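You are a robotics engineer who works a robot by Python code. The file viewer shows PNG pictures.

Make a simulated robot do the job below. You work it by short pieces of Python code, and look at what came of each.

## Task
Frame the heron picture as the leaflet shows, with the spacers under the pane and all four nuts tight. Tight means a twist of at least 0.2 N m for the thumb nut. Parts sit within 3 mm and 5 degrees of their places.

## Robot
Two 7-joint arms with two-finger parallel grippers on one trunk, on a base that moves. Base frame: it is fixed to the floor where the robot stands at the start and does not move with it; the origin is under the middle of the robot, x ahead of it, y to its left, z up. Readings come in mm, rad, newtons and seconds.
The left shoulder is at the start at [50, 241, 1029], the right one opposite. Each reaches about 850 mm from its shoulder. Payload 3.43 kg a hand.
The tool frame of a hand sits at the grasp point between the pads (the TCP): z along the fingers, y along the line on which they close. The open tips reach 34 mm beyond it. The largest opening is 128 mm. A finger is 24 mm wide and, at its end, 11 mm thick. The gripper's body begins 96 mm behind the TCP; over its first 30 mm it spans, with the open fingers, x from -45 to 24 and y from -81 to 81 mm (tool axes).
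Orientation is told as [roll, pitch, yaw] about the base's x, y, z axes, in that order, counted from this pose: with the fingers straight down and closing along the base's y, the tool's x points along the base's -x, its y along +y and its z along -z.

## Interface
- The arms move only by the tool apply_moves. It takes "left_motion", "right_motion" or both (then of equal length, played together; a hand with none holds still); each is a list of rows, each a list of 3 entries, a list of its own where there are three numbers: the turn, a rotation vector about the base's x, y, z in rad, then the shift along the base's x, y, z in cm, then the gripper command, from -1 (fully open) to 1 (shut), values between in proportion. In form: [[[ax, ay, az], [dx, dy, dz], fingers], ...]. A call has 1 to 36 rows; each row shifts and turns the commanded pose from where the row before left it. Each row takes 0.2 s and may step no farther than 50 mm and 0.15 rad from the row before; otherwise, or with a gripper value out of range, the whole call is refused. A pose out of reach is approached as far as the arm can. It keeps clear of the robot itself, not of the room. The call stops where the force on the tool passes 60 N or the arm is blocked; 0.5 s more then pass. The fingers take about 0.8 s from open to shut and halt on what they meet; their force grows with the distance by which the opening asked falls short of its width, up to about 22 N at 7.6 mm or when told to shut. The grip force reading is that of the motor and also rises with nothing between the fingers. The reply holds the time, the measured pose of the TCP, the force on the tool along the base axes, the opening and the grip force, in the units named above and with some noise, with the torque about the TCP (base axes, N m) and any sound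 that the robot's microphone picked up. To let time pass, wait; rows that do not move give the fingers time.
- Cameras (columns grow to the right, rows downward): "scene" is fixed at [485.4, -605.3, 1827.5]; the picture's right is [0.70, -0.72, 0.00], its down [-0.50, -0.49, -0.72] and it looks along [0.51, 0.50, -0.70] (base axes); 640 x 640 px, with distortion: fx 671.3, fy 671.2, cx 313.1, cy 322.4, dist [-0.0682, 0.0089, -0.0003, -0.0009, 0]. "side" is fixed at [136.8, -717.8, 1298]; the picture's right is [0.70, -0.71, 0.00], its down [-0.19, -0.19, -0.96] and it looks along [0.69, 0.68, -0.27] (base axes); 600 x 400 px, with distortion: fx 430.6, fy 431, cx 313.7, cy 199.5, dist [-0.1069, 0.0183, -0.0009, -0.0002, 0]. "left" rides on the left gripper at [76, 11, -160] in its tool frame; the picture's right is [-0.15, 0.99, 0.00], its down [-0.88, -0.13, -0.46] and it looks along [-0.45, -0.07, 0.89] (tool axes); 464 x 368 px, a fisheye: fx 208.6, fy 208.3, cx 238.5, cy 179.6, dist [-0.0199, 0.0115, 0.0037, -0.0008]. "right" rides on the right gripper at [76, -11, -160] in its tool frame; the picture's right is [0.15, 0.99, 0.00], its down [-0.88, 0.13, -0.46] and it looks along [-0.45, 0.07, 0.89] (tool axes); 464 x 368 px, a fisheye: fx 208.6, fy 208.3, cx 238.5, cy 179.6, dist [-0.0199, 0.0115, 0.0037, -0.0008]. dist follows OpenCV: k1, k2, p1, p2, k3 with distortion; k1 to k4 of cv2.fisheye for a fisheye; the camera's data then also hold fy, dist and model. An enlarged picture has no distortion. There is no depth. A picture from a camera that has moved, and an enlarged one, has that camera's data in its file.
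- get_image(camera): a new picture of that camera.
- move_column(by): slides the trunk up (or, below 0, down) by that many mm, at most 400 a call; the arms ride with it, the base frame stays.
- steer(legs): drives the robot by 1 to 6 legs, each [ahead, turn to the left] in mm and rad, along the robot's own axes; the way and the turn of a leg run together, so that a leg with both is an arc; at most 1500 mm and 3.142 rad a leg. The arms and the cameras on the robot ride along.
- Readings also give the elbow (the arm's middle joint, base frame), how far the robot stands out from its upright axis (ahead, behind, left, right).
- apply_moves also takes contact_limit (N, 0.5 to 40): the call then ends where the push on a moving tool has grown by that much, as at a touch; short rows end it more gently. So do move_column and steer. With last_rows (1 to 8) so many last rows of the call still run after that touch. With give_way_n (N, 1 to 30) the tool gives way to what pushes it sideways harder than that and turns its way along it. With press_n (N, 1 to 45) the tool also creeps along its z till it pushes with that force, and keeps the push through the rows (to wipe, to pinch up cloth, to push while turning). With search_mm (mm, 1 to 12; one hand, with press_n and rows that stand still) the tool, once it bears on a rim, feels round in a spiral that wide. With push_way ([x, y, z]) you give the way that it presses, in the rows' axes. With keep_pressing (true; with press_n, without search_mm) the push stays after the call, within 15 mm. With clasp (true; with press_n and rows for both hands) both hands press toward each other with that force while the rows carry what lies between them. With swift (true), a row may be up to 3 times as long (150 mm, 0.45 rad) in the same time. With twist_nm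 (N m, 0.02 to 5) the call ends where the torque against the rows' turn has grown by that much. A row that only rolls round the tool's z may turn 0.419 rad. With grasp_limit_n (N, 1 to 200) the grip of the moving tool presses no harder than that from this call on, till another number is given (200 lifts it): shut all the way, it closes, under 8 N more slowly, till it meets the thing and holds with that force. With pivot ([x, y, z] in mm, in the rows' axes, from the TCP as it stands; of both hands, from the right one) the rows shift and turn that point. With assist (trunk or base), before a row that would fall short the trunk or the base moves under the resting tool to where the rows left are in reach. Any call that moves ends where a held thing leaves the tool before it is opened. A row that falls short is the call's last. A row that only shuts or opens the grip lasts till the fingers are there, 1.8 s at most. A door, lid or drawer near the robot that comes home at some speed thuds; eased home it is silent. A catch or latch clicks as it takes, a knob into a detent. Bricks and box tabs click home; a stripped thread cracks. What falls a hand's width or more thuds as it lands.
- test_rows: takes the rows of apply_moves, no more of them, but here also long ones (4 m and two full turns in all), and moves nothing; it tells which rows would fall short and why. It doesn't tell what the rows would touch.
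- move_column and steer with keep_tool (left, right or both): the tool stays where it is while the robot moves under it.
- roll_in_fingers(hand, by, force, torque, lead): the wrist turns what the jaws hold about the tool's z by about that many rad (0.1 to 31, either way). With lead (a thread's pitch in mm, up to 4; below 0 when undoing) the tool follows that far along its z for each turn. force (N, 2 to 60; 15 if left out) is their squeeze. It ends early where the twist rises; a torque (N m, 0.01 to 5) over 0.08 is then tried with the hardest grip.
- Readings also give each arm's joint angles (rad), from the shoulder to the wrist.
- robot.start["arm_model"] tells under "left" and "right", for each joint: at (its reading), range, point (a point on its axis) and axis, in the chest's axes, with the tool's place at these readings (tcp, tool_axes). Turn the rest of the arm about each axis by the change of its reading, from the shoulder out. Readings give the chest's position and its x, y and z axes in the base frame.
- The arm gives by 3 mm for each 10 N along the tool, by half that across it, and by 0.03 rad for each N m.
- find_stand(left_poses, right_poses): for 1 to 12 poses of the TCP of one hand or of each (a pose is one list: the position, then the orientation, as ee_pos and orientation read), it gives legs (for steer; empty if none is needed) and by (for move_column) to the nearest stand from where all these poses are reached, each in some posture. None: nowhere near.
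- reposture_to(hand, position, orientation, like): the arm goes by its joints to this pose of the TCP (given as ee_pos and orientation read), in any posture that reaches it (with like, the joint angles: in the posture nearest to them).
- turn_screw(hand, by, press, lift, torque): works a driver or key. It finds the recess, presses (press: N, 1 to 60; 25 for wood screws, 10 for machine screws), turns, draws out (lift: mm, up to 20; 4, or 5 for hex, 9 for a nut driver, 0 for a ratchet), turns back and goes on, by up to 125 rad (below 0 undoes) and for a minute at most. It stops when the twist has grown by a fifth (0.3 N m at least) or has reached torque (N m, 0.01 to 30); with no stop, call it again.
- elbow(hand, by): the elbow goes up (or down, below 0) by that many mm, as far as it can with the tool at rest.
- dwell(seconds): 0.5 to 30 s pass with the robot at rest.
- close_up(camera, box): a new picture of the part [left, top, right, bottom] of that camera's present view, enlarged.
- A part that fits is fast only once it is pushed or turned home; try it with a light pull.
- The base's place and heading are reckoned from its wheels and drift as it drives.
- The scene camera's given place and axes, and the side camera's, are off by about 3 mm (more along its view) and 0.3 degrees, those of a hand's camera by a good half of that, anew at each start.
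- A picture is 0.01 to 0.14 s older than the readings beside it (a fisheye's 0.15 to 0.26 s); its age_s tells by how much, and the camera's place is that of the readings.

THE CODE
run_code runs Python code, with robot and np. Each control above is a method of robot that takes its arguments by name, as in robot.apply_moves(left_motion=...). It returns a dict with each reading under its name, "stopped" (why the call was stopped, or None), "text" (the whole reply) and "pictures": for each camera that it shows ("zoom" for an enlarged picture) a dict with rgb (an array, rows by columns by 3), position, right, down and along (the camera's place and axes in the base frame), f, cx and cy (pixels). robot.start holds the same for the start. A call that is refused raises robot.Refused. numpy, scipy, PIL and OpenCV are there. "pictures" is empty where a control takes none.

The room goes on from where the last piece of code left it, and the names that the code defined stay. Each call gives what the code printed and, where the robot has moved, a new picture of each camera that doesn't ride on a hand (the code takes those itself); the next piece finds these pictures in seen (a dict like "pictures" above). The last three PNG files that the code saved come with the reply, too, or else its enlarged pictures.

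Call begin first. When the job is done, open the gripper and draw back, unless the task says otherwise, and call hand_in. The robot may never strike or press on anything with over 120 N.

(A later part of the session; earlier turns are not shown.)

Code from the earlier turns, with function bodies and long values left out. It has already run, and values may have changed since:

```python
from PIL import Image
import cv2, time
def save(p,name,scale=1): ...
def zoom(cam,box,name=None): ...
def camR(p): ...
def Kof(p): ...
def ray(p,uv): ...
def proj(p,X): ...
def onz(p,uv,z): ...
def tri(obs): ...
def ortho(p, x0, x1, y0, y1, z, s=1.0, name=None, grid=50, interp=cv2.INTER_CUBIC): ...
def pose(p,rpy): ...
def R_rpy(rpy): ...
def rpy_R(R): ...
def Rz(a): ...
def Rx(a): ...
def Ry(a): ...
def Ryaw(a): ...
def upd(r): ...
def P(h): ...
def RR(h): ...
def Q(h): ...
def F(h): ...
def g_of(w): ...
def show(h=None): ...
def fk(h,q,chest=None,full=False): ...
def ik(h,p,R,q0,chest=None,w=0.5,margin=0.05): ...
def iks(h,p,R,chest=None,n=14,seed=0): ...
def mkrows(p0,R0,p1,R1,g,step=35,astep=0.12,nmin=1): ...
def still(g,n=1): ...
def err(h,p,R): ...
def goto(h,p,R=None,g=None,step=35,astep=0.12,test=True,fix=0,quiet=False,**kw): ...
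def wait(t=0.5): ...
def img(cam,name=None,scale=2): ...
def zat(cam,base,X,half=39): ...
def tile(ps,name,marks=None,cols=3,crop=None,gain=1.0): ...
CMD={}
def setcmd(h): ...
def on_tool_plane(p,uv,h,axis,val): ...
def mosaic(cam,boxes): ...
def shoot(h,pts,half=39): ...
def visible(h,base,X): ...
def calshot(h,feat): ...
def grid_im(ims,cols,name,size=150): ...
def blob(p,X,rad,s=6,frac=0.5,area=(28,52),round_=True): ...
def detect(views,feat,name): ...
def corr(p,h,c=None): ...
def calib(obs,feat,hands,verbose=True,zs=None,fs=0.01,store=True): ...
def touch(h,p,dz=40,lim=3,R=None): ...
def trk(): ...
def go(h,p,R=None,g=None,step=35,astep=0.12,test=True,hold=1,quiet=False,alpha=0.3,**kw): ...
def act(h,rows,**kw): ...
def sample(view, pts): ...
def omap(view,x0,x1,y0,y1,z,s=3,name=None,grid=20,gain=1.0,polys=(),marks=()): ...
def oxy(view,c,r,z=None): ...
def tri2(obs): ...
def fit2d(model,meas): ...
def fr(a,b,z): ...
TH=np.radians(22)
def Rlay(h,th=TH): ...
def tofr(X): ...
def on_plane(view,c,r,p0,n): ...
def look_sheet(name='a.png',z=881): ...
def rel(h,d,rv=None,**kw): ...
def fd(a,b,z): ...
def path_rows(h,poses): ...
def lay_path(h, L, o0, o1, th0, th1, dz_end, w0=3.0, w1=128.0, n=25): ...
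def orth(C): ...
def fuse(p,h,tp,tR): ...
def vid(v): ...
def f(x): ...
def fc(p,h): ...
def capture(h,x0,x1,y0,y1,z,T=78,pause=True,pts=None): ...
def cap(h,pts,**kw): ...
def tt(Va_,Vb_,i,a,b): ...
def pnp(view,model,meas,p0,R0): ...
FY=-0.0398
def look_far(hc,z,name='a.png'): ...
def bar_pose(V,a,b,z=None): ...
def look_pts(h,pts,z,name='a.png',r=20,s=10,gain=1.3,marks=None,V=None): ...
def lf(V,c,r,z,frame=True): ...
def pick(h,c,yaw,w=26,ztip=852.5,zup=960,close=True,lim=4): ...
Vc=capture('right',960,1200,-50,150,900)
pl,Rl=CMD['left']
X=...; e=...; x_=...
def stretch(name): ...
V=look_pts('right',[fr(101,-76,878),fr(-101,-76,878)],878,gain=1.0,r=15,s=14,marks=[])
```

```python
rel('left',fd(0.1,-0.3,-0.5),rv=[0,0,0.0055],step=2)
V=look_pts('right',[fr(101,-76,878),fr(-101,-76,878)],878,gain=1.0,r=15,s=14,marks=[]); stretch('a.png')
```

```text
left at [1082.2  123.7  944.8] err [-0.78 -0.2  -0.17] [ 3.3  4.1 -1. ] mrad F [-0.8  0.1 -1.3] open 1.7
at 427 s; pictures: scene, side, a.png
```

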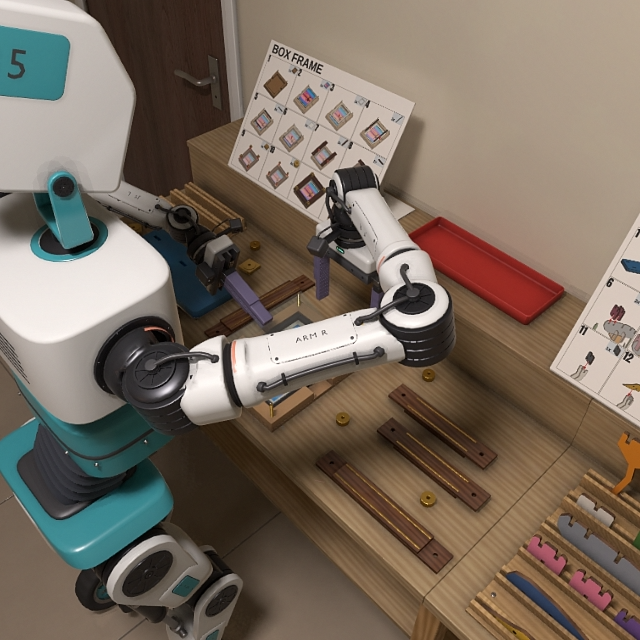

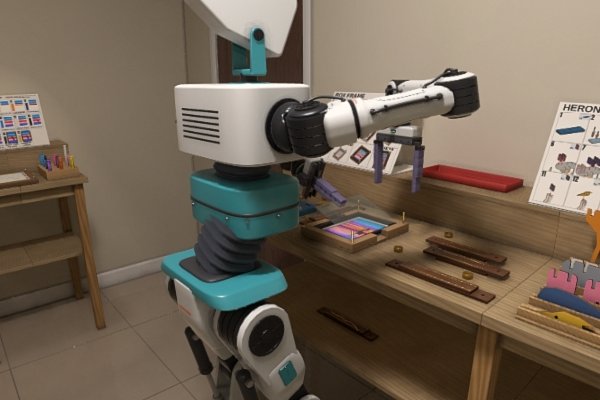

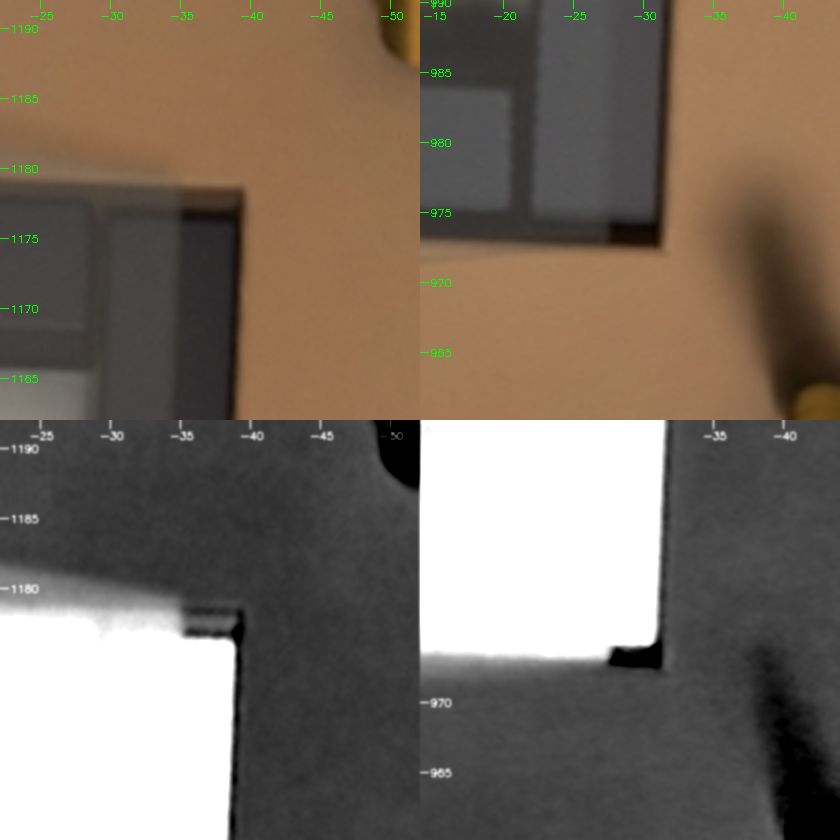

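```python
rel('left',fd(-0.2,-0.5,-4.3),step=1,contact_limit=2.5)
V=look_pts('right',[fr(101,-76,878),fr(-101,-76,878)],878,gain=1.0,r=15,s=14,marks=[]); stretch('a.png'); show('left')
```

```text
left at [1081.   124.2  940.5] err [ 0.2  -1.19 -0.17] [ 3.3  6.1 -1. ] mrad F [ 1.   1.2 -1.7] open 1.7
left p [1080.9  124.1  940.3] rpy [1.19, 0.004, 3.106] F [-0.2  0.5 -0.5] T [0.08, 0.04, 0.01] open 1.7 gf 22.2 q [ 1.14  0.93 -1.63  1.97 -0.74  0.45  0.18] elb [953.0, 596.1, 1113.5]
at 430 s; pictures: scene, side, a.png
```

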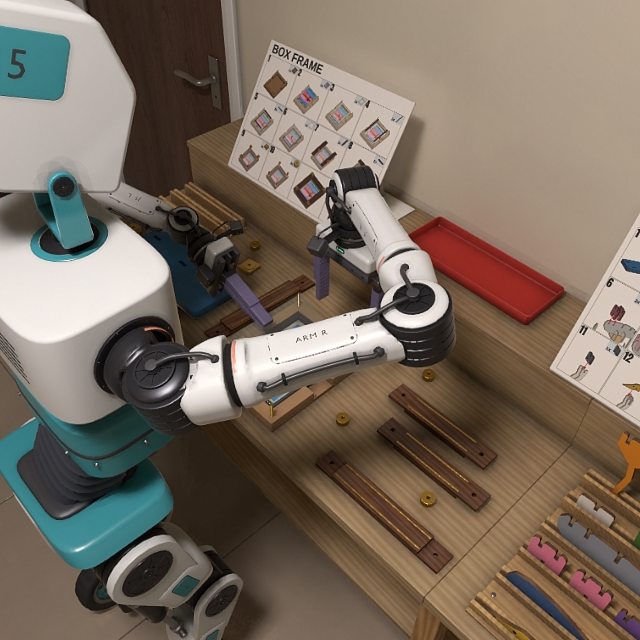

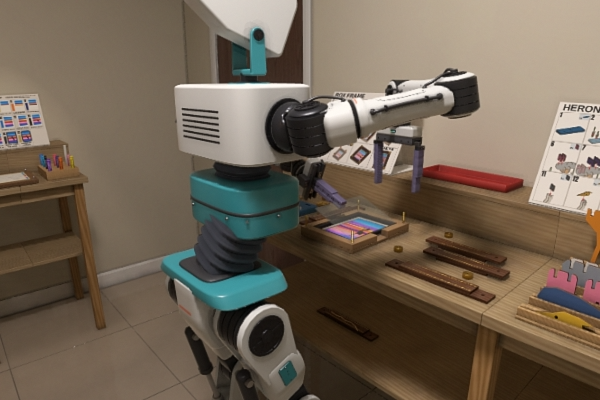

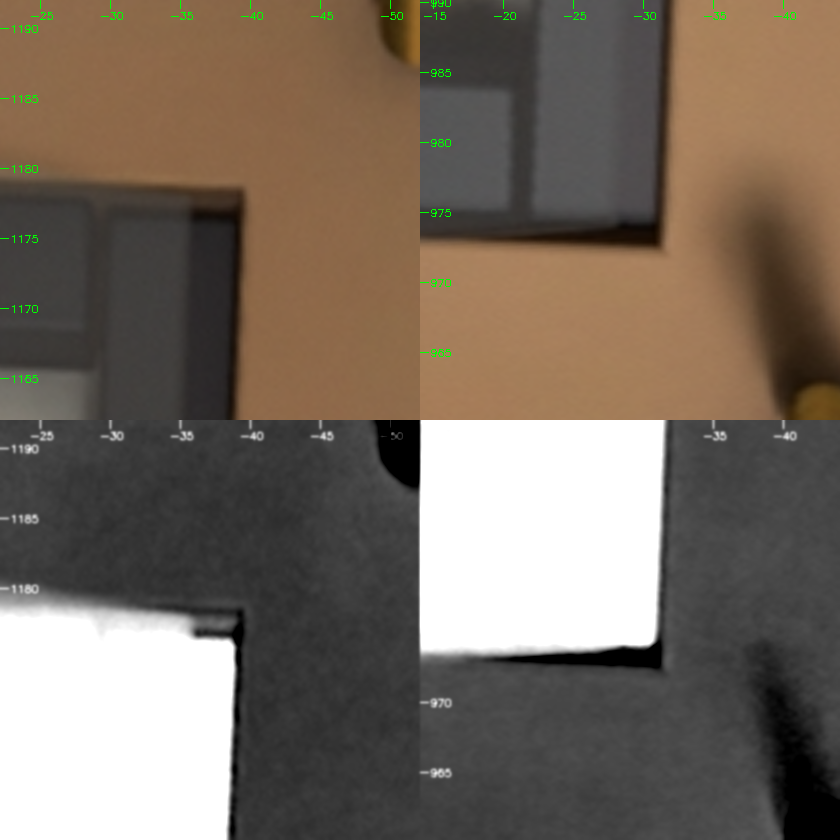

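```python
rel('left',fd(-0.4,-2.8,-0.5),step=0.8,contact_limit=2.5)
V=look_pts('right',[fr(101,-76,878),fr(-101,-76,878)],878,gain=1.0,r=15,s=14,marks=[]); stretch('a.png'); show('left')
ps=lay_path('left',154,20,20.5,TH,np.radians(13),16,w0=3,w1=110,n=22)
```

```text
left at [1080.   121.2  940.6] err [ 0.69 -0.98 -0.77] [ 3.3  4.1 -1. ] mrad F [-0.2 -0.1 -0.2] open 1.7
left p [1080.   121.2  940.7] rpy [1.19, 0.002, 3.106] F [ 0.1 -0.4 -0.8] T [0.05, 0.03, -0.04] open 1.7 gf 22.0 q [ 1.14  0.92 -1.64  1.97 -0.74  0.45  0.19] elb [953.4, 594.7, 1113.9]
T [ 76.42 941.73] N [ 68.35 924.  ] body [195.09 900.57] tip [ 53.53 906.52] step [ 95.82 916.34]
T [ 75.64 943.53] N [ 71.14 914.61] body [192.97 898.69] tip [ 55.67 897.56] step [ 98.24 906.07]
T [ 75.33 945.37] N [ 73.33 905.06] body [190.76 895.85] tip [ 57.07 888.62] step [ 99.95 895.4 ]
T [ 75.73 947.32] N [ 74.9 895.4] body [188.67 892.35] tip [ 57.77 879.72] step [100.93 884.45]
E [-77.81 875.51]
at 432 s; pictures: scene, side, a.png
```

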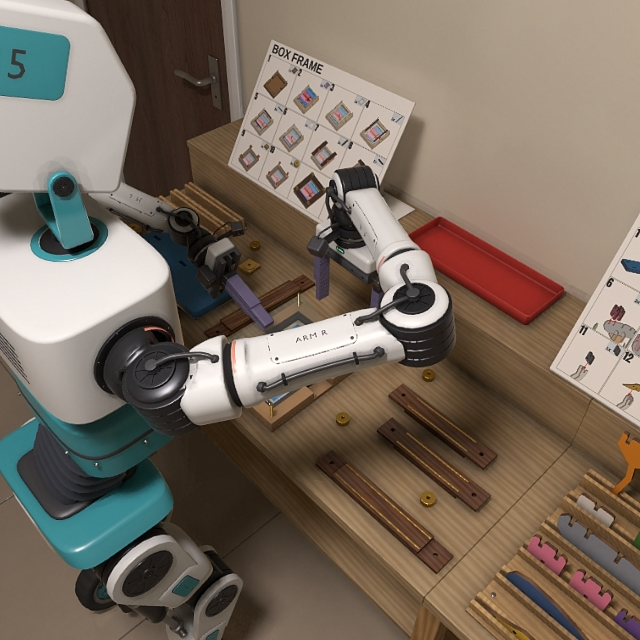

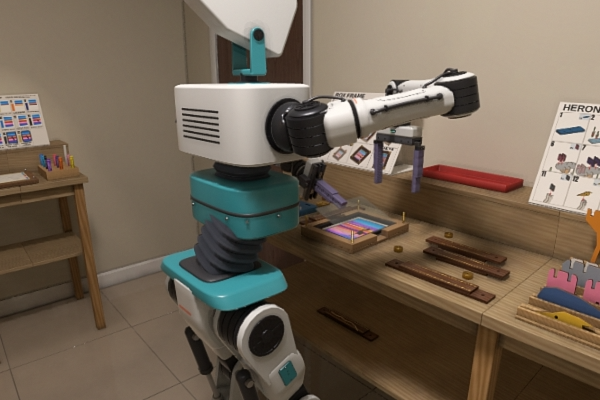

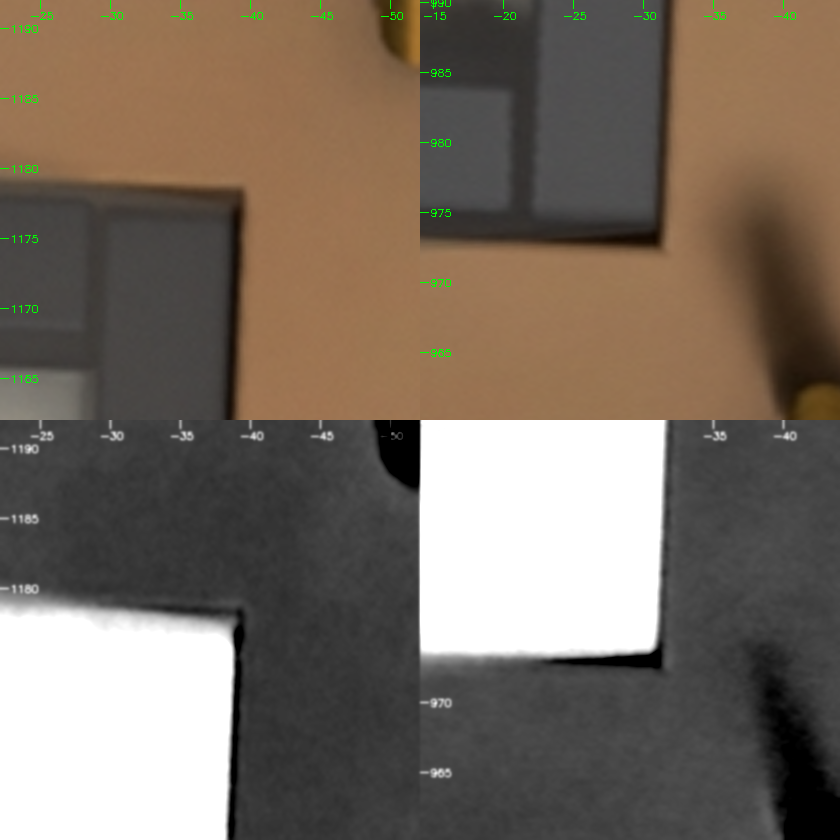

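```python
ps=lay_path('left',154,20,20.5,TH,np.radians(13),14.5,w0=3,w1=110,n=24)
rows,end=path_rows('left',ps); r=act('left',rows+still(rows[-1][2],2)); CMD['left']=end; show('left'); print(err('left',*end))
V=look_pts('right',[fr(101,-76,878),fr(-101,-76,878),fr(101,76,878),fr(-101,76,878)],878,gain=1.0,r=15,s=10,marks=[]); stretch('a.png')
zoom('side',[290,170,410,250],'b.png');
```

```text
T [ 76.59 941.28] N [ 68.2  924.48] body [195.35 900.37] tip [ 53.41 906.97] step [ 95.68 916.88]
T [ 75.9  942.62] N [ 70.88 915.58] body [193.5  898.47] tip [ 55.53 898.45] step [ 98.05 907.2 ]
T [ 75.54 943.98] N [ 73.03 906.54] body [191.5 895.7] tip [ 56.98 889.93] step [ 99.79 897.18]
T [ 75.69 945.42] N [ 74.63 897.39] body [189.53 892.33] tip [ 57.8  881.43] step [100.87 886.88]
E [-77.81 875.51]
left p [1083.3  119.   945.7] rpy [1.346, -0.003, 3.103] F [ 0.5  0.2 -0.6] T [-0.01, -0.02, -0.02] open 109.9 gf 0.2 q [ 0.91  0.91 -1.43  1.9  -0.57  0.53 -0.07] elb [933.7, 596.0, 1073.3]
(array([-2.65,  0.12,  0.93]), array([ 0., -0.,  0.]))
at 438 s; pictures: scene, side, a.png, b.png
```

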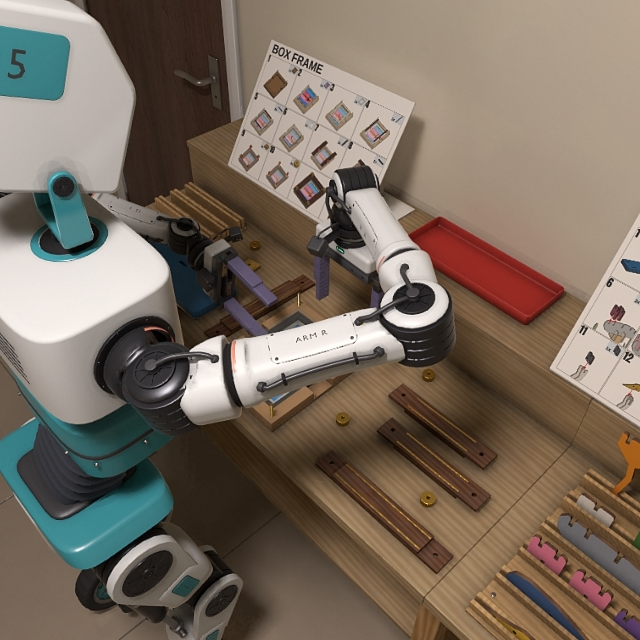

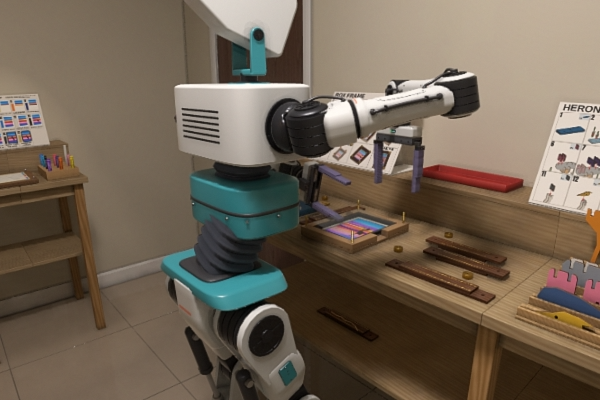

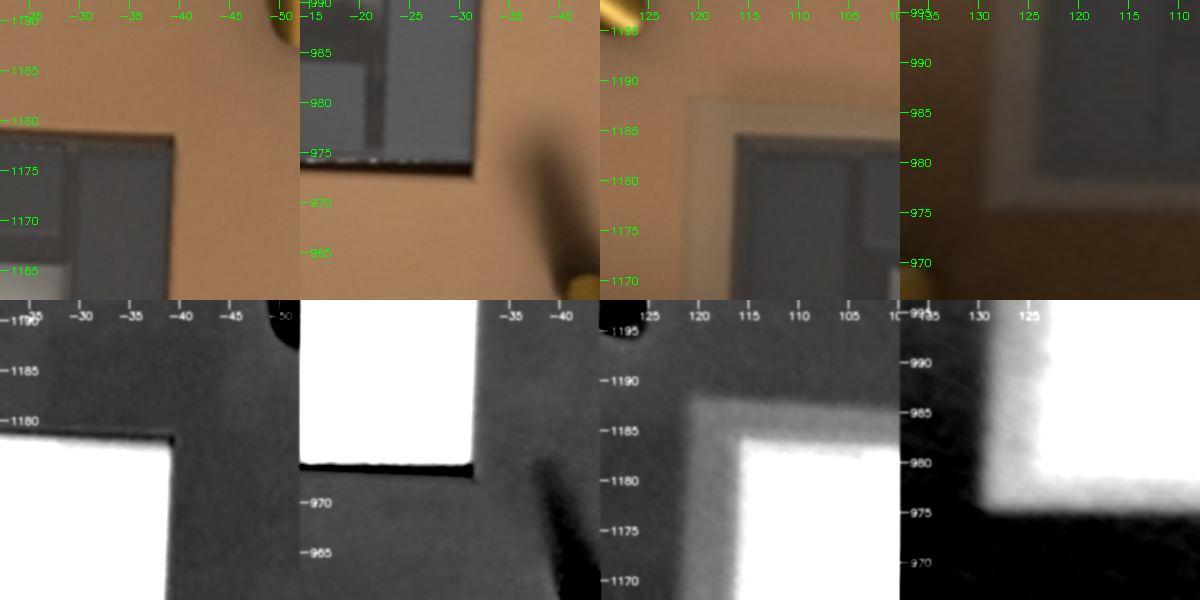

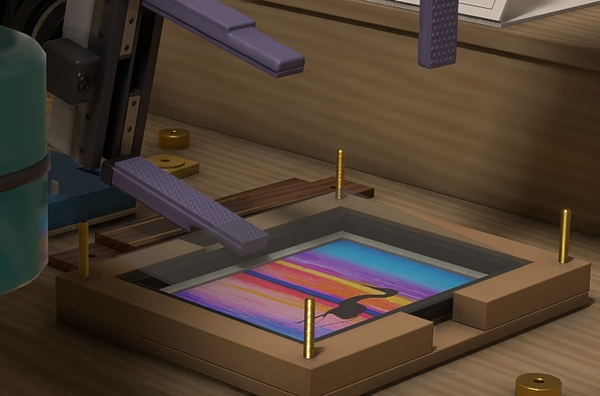

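```python
print(lf(V,689,97,892.5),lf(V,736,135,878),lf(V,984,208,892.5),lf(V,1037,180,878))
go('right',fr(0,-80,1000),Ryaw(FY),g=1.,hold=3)
go('right',fr(0,-80,925),step=15,contact_limit=3)
go('right',fr(0,-80,908),step=1,contact_limit=2.5); print(tofr(P('right')))
r=act('right',still(1.,8),press_n=5,keep_pressing=True); show('right')
zoom('side',[290,170,410,250],'b.png');
```

```text
[101.01  74.14 892.5 ] [102.44  77.46 878.  ] [-102.14   74.19  892.5 ] [-104.05   77.18  878.  ]
right at [1075.9  -39.  1000.5] err [ 0.02  1.89 -0.5 ] [2.  0.9 2.2] mrad F [-0.8 -0.1 -0.2] open 0.2
right at [1074.5  -37.8  924.2] err [1.42 0.69 0.8 ] [ 1.3 -1.4  1.5] mrad F [ 0.2 -0.9  0.1] open 0.2
STOPPED: stopped in row 15 (right hand): the force on the tool changed by as much as was asked; the commanded pose now 
right at [1075.9  -36.6  913. ] err [ 0.02 -0.51 -5.  ] [1.  1.  1.1] mrad F [ 0.6 -0.9  1.6] open 0.2
[ -0.04 -79.5  913.  ]
right p [1075.7  -37.1  912.8] rpy [0.0, -0.001, -0.042] F [-0.2 -0.4  4.5] T [0.01, -0.01, 0.04] open 0.2 gf 17.4 q [ 1.68  0.72 -1.87  2.07 -1.6   1.33 -1.8 ] elb [977.5, -312.6, 1219.2]
at 448 s; pictures: scene, side, b.png
```

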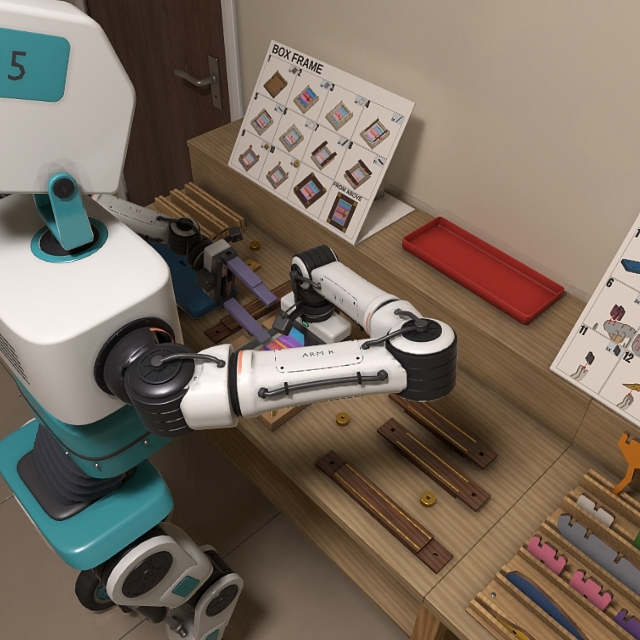

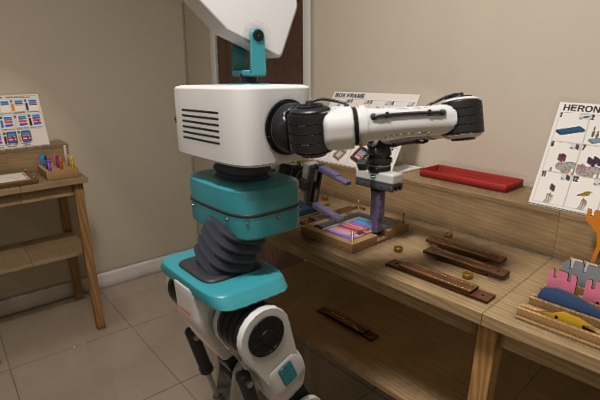

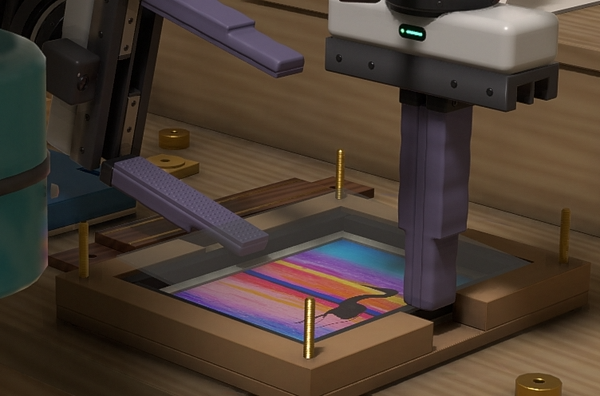

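```python
rel('left',fd(0,10,1.5),step=1,contact_limit=4)
rel('left',fd(0,7,0),step=0.8,contact_limit=4)
zoom('side',[290,170,410,250],'a.png'); show()
rel('left',fd(0,9,0),step=0.8,contact_limit=4); show()
zoom('side',[290,170,410,250],'b.png');
```

```text
left at [1080.3  128.9  948.1] err [0.74 0.21 0.03] [4.1 2.5 0.6] mrad F [-0.4 -0.1 -0.1] open 109.8
left at [1081.2  136.   947.5] err [0.12 0.1  0.63] [4.1 1.5 2.6] mrad F [-0.2  0.5 -0.3] open 109.9
left p [1081.2  136.   947.5] rpy [1.348, -0.001, 3.102] F [-0.2  0.5 -0.3] T [-0.03, -0.01, 0.03] open 109.9 gf 0.1 q [ 0.9   0.96 -1.4   1.91 -0.55  0.57 -0.08] elb [923.6, 604.3, 1079.3]
right p [1075.6  -37.1  912.8] rpy [0.004, -0.005, -0.043] F [ 0.6 -0.2  3.7] T [0.07, 0.02, 0.03] open 0.2 gf 17.1 q [ 1.68  0.72 -1.87  2.07 -1.61  1.33 -1.8 ] elb [977.1, -311.9, 1218.2]
left at [1079.8  145.3  948.3] err [ 1.88 -0.2  -0.17] [2.1 0.6 2.6] mrad F [-0.7 -0.2 -0.2] open 109.8
left p [1079.8  145.3  948.3] rpy [1.346, -0.002, 3.102] F [-0.7 -0.2 -0.2] T [0.01, 0.01, 0.01] open 109.8 gf 0.0 q [ 0.89  0.98 -1.39  1.92 -0.54  0.59 -0.1 ] elb [921.0, 607.1, 1082.0]
right p [1075.4  -37.2  912.8] rpy [0.003, -0.004, -0.044] F [-0.2  1.1  5.2] T [0.0, 0.02, -0.01] open 0.2 gf 16.8 q [ 1.68  0.72 -1.87  2.07 -1.61  1.33 -1.8 ] elb [977.1, -311.9, 1218.2]
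at 455 s; pictures: scene, side, a.png, b.png
```

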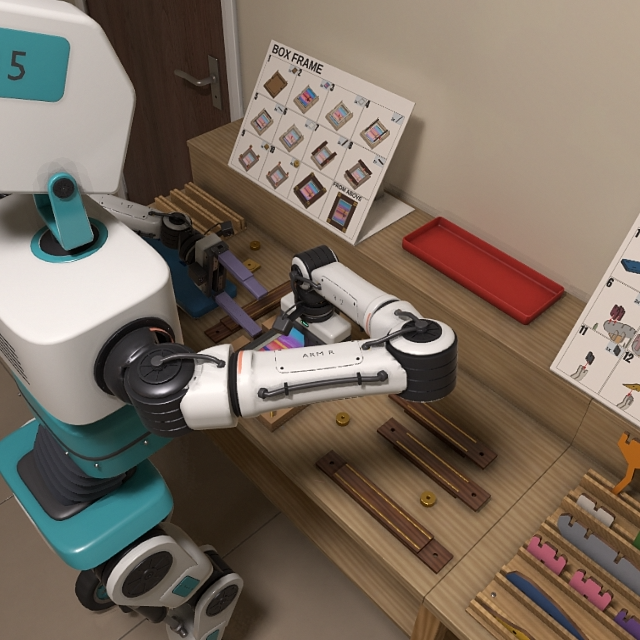

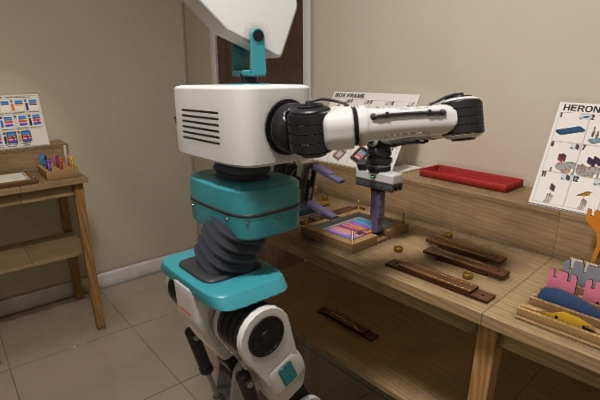

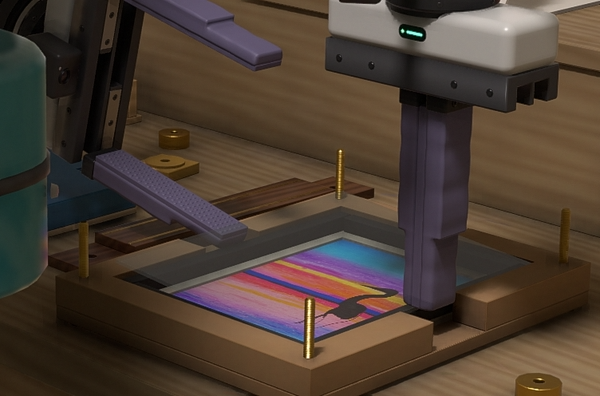

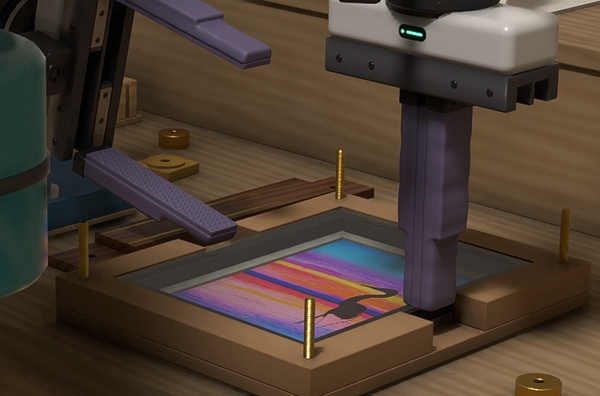

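```python
rel('left',fd(0,8,25),step=8,contact_limit=4)
rel('left',fd(0,50,90))
go('left',[1100,330,1080],Ryaw(np.pi*0.75),g=-1,quiet=True)
setcmd('right'); rel('right',[0,0,30],step=8)
go('right',[1160,45,1020],Ryaw(0.0),g=-1)
Vf=capture('right',950,1210,-60,145,878); omap(Vf,945,1220,-75,160,878,4,'b.png',gain=1.1);
V=look_pts('right',[fr(101,-76,878),fr(-101,-76,878),fr(101,76,878),fr(-101,76,878)],878,gain=1.2,r=12,s=14,marks=[],V=Vf); stretch('a.png')
zoom('side',[290,190,400,263],'c.png');
```

```text
left at [1080.8  154.4  973. ] err [ 1.2  -1.31  0.13] [3.1 0.6 2.6] mrad F [-0.4  0.3  0.4] open 109.8
left at [1083.8  204.2 1061.7] err [ 0.19 -1.15  1.43] [5.1 1.5 1.6] mrad F [ 0.7  0.4 -0.4] open 109.8
right at [1075.   -36.7  940.6] err [ 0.6 -0.3  2.2] [0. 0. 0.] mrad F [-0.3 -0.1  0.9] open 0.2
right at [1159.9   44.8 1016.4] err [0.1 0.2 3.6] [-1. -7.  4.] mrad F [-0.2  0.3  0.1] open 128.3
at 465 s; pictures: scene, side, b.png, a.png, c.png
```

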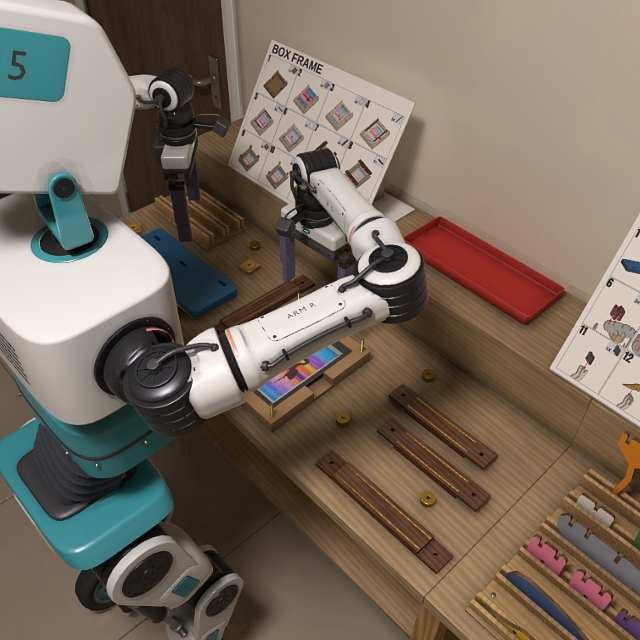

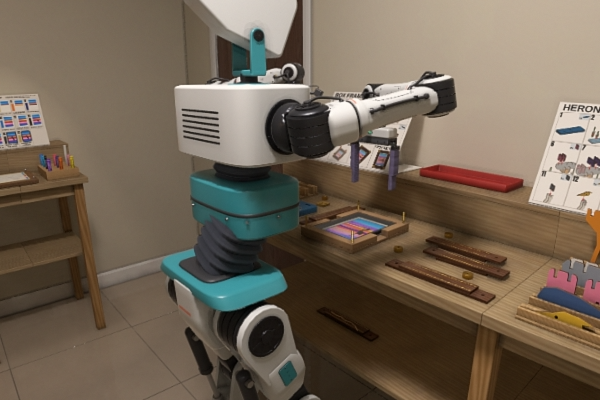

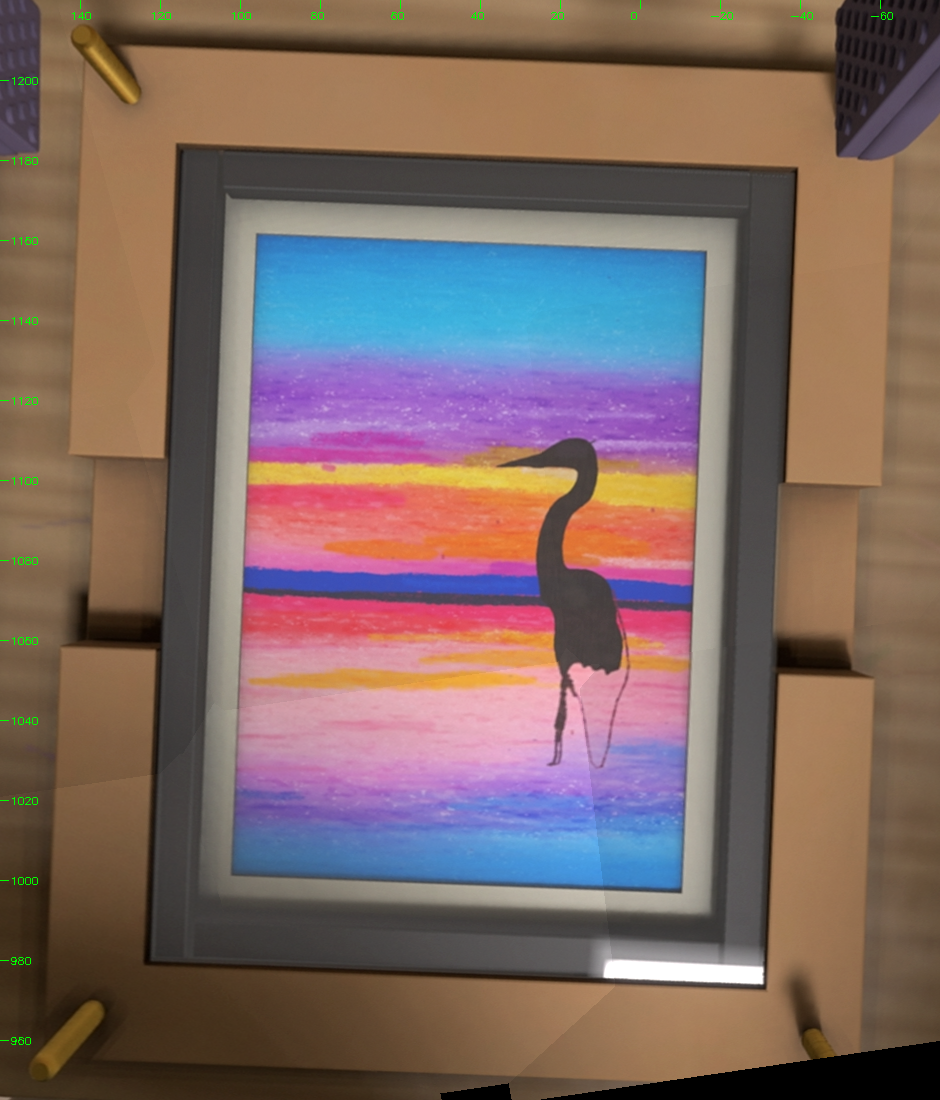

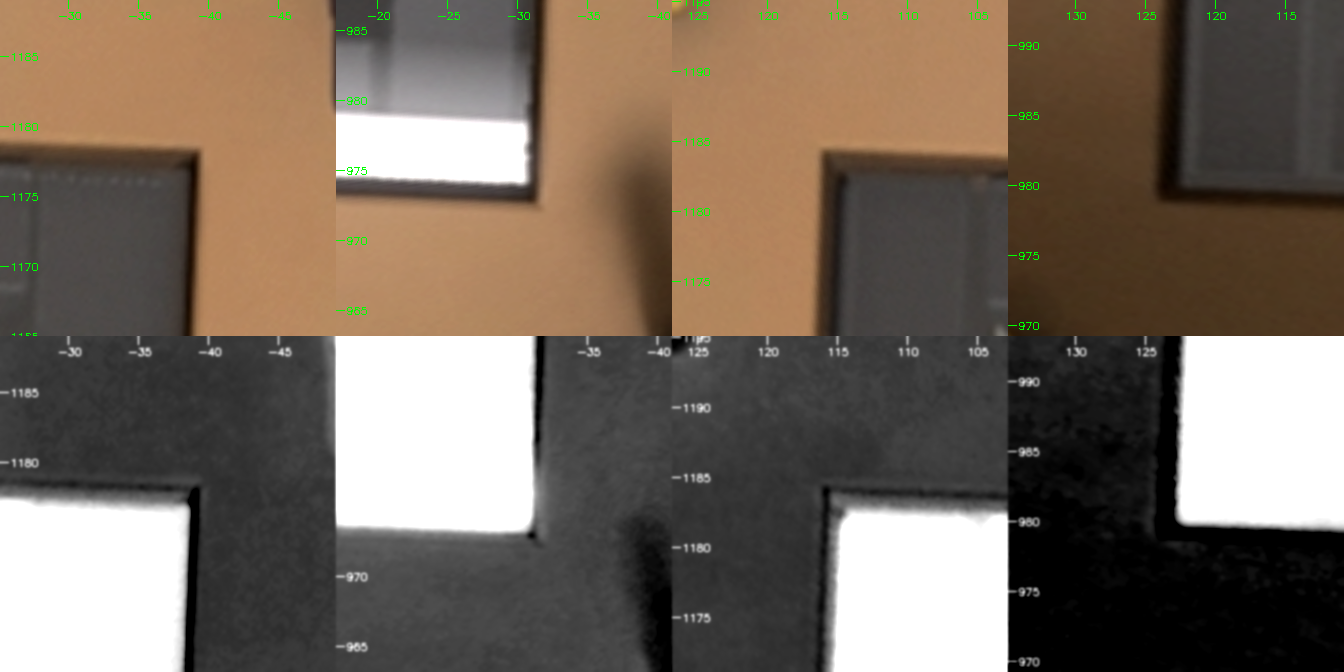

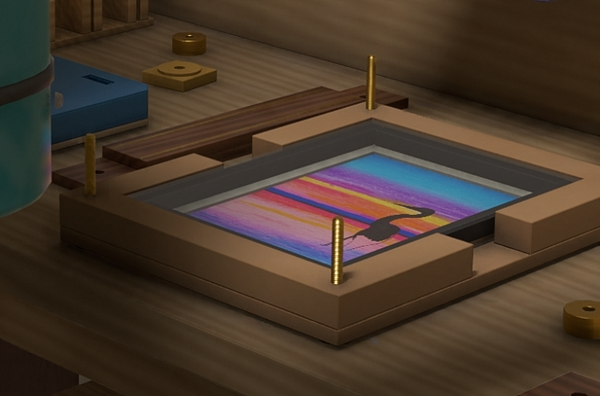

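```python
go('right',[1000,-330,1010],Ryaw(-np.pi/2),quiet=True)
V4=capture('right',940,1130,-430,-150,860); omap(V4,925,1135,-450,-130,862,3.5,'a.png',gain=1.2)
go('left',[1090,200,1020],Ryaw(np.pi))
V5=capture('left',1020,1300,160,230,860); omap(V5,1010,1310,130,270,856,3.5,'b.png',gain=1.2);
```

```text
left at [1088.1  199.6 1020. ] err [1.9 0.4 0. ] [ 7.  -4.  -0.6] mrad F [-0.4 -0.4 -0.5] open 127.9
at 472 s; pictures: scene, side, a.png, b.png
```

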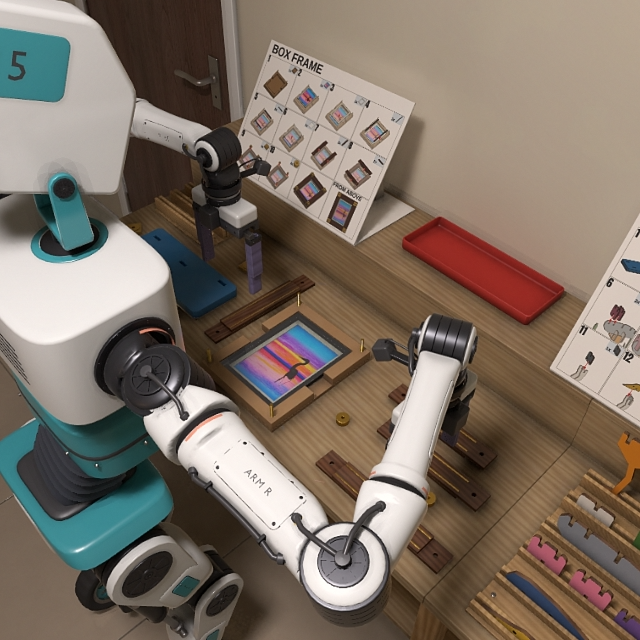

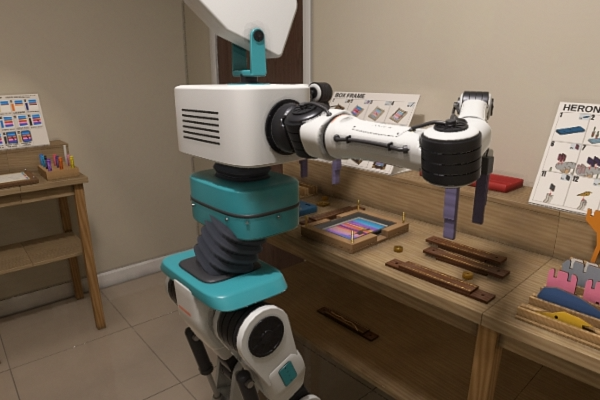

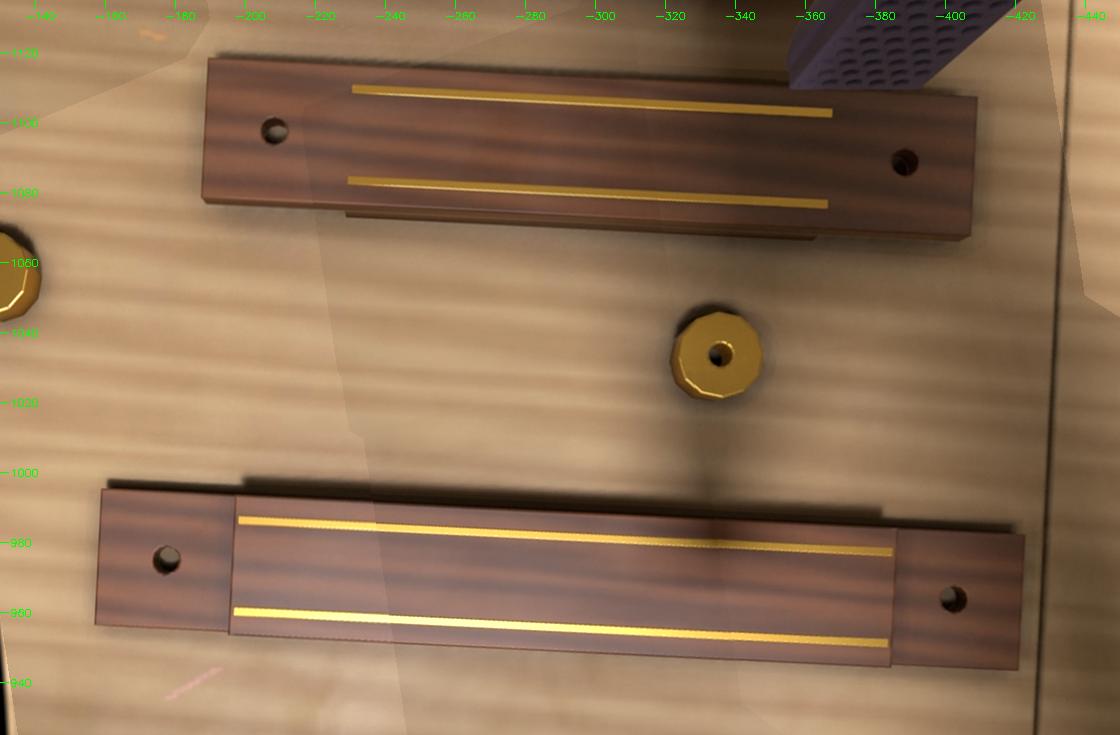

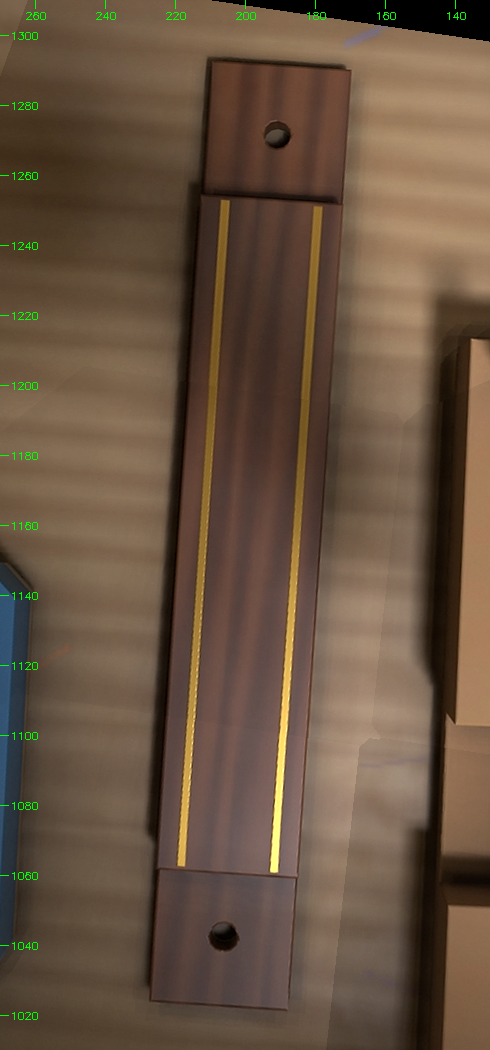

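```python
BL_=bar_pose(V5,(277,134),(224,936),856);BR_=bar_pose(V4,(167,559),(953,599),856);SB=bar_pose(V4,(274.5,130.5),(904.5,162),862.5);print(BL_,BR_,SB)
pick('left',BL_[0],BL_[1]+np.pi,w=54,ztip=852)
gz=0.5*(P('left')[2]+CMD['left'][0][2])
rel('left',[0,0,30],step=8); rel('left',[0,0,55],step=15)
go('left',fr(0,90,gz+85),Ryaw(np.pi+FY))
go('left',fr(0,90,gz+66),step=5,contact_limit=3,alpha=0.5)
go('right',[990,-30,1030],Ryaw(-np.pi/2))
def circ(C,r,n=24): return [np.array(C)+[r*np.cos(t),r*np.sin(t),0] for t in np.linspace(0,2*np.pi,n,endpoint=False)]
def look_hole(hc,B,ztop,name,gain=1.6,r=10,s=22):
    # plane of the picture: the top face of the held part
    V=cap(hc,[B]); o=V['base']['position']; C=np.r_[B[:2],ztop]
    im=omap(V,C[0]-r,C[0]+r,C[1]-r,C[1]+r,ztop,s,grid=2,gain=gain)
    V['corn']=[C];V['z']=ztop;V['r']=r;V['s']=s;V['im']=im
    if name: Image.fromarray(im).save(name)
    return V
def look2(hs,Bs,ztop,name='a.png',gain=(2,2)):
    Vs=[look_hole(h,B,ztop,None,g) for h,B,g in zip(hs,Bs,gain)]
    Image.fromarray(np.hstack([V['im'] for V in Vs])).save(name)
    for V,B in zip(Vs,Bs):
        o=V['base']['position'];print(V['h'],'cam',o,'bolt-top shift px (col,row) if aligned',np.round(-((o-B)[[1,0]]*(ztop-B[2])/(o[2]-B[2]))*V['s'],1))
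    return Vs
ZB=912.5
Vs=look2(['left','right'],[fr(115,90,ZB),fr(-115,90,ZB)],922)
```

```text
(array([1157.14,  198.43,  856.  ]), np.float64(-0.0659888375143912), np.float64(229.6426682958568)) (array([ 969.15, -290.72,  856.  ]), np.float64(1.5199496064335234), np.float64(229.2851189713052)) (array([1093.05, -298.35,  862.5 ]), np.float64(1.5208379310729538), np.float64(179.92943838384787))
left at [1156.6  199.   886.4] err [ 0.54 -0.57 -0.4 ] [-1.1 -0.9  1.6] mrad F [0.  0.2 0.4] open 53.8
grip 39.6 21.5 [-0.2 -0.1  0.2] [1156.5  198.9  886.3]
left at [1155.4  199.4  915.3] err [ 1.58 -0.8   0.82] [-0.6  1.3  1.1] mrad F [-0.5  0.7  0.1] open 39.6
left at [1158.1  197.   972.5] err [-1.12  1.6  -1.38] [-0.7 -0.7  1.1] mrad F [-0.6 -0.6 -1.5] open 39.6
left at [1082.7  131.9  972.6] err [-0.02  0.86 -1.39] [-0.9  2.   4.8] mrad F [ 0.4  0.7 -1.3] open 39.6
left at [1083.9  131.7  951.9] err [-1.22  1.06  0.31] [-0.6  1.4  3.4] mrad F [ 0.5 -0.7 -1.1] open 39.6
right at [ 990.   -30.4 1027.9] err [0.  0.4 2.1] [ 6.  -3.   3.2] mrad F [ 1.2  0.5 -0.3] open 128.3
left cam [1161.38  115.62 1110.86] bolt-top shift px (col,row) if aligned [13.2 38.2]
right cam [ 979.16   45.99 1187.13] bolt-top shift px (col,row) if aligned [69.5 -8.7]
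at 488 s; pictures: scene, side, a.png
```

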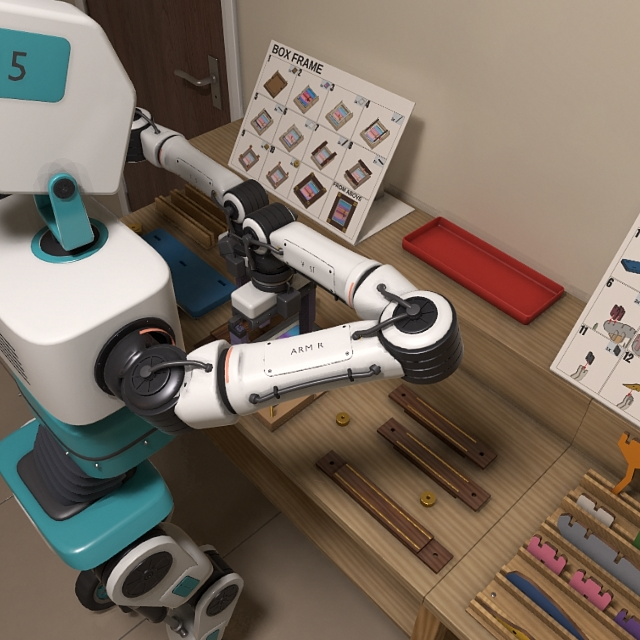

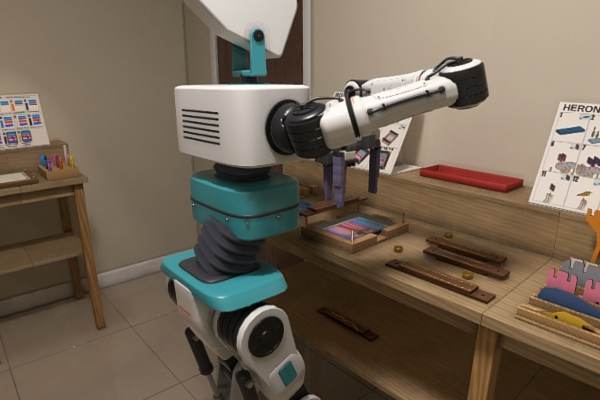

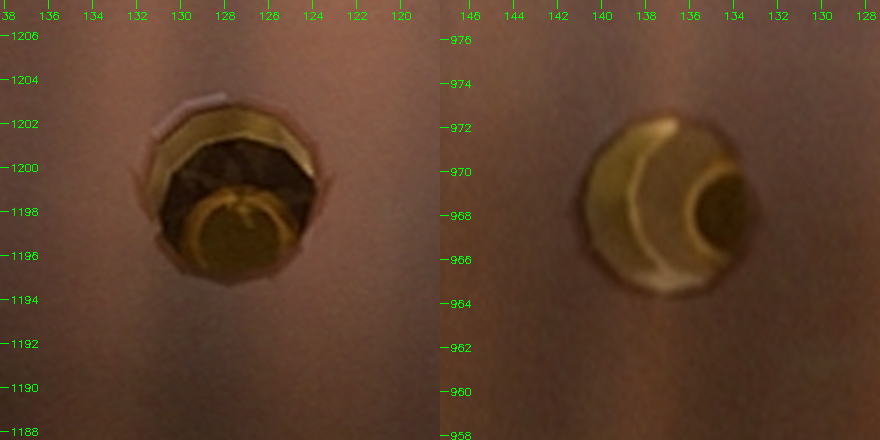

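```python
r=rel('left',[-0.5,0,-9],step=1,contact_limit=3); show('left')
Vs=look2(['left','right'],[fr(115,90,ZB),fr(-115,90,ZB)],P('left')[2]-gz+856)
```

```text
left at [1081.7  133.1  942.9] err [ 1.09 -0.87  0.16] [-0.3  0.7  1.7] mrad F [ 0.4  1.1 -0.7] open 39.6
left p [1081.7  133.1  942.9] rpy [-0.001, 0.002, 3.097] F [ 0.4  1.1 -0.7] T [0.01, 0.01, -0.01] open 39.6 gf 22.5 q [ 1.59  0.31 -1.65  1.85 -1.57  1.5   1.54] elb [1063.9, 432.1, 1205.2]
left cam [1159.38  116.57 1101.96] bolt-top shift px (col,row) if aligned [0.3 0.8]
right cam [ 979.16   45.99 1187.03] bolt-top shift px (col,row) if aligned [ 1.4 -0.2]
at 492 s; pictures: scene, side, a.png
```

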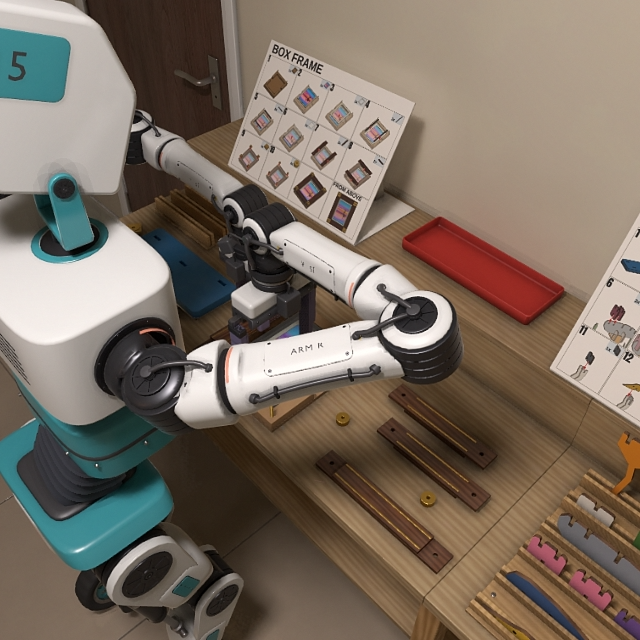

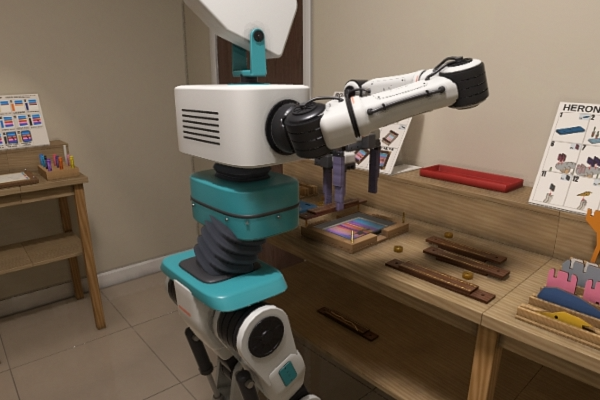

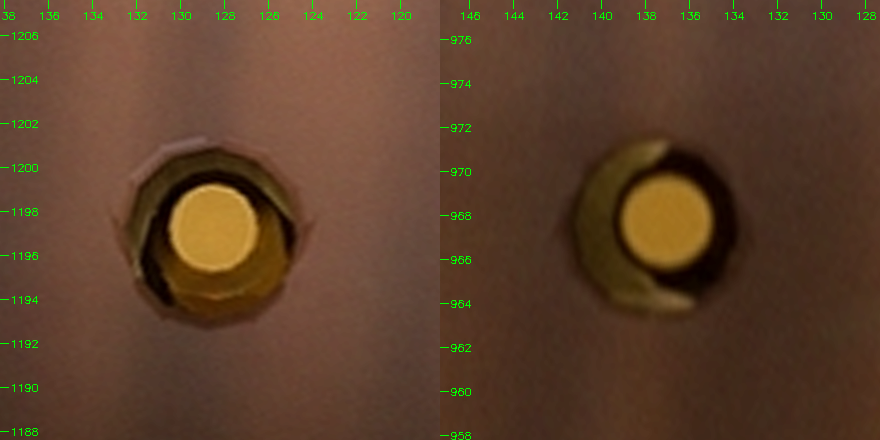

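```python
r=rel('left',[0,0,-32],step=1.5,contact_limit=5); show('left'); print('expected',gz+28)
if abs(P('left')[2]-gz-28)<2:
    act('left',still(g_of(52),3)); rel('left',[0,0,20],step=6,contact_limit=4); rel('left',[0,0,70])
zoom('side',[290,180,410,260],'a.png');
```

```text
STOPPED: stopped in row 20 (left hand): the force on the tool changed by as much as was asked; the commanded pose now l
left at [1082.2  132.4  914.7] err [ 0.59 -0.17 -3.64] [-0.3  0.7  1.7] mrad F [0.4 0.6 0.3] open 39.6
left p [1082.2  132.4  914.7] rpy [-0.001, 0.002, 3.097] F [0.4 0.6 0.3] T [0.0, 0.0, -0.01] open 39.6 gf 22.0 q [ 1.55  0.31 -1.69  1.84 -1.63  1.46  1.54] elb [1066.4, 431.9, 1185.0]
expected 914.21
left at [1083.1  132.9  936.8] err [-0.9 -0.5 -2.1] [0. 0. 0.] mrad F [-0.9  0.8  1. ] open 51.4
left at [1080.4  132.2 1007.6] err [ 1.8  0.2 -2.9] [ 2.  -0.1  0. ] mrad F [-0.4 -0.2 -1. ] open 51.4
at 499 s; pictures: scene, side, a.png
```

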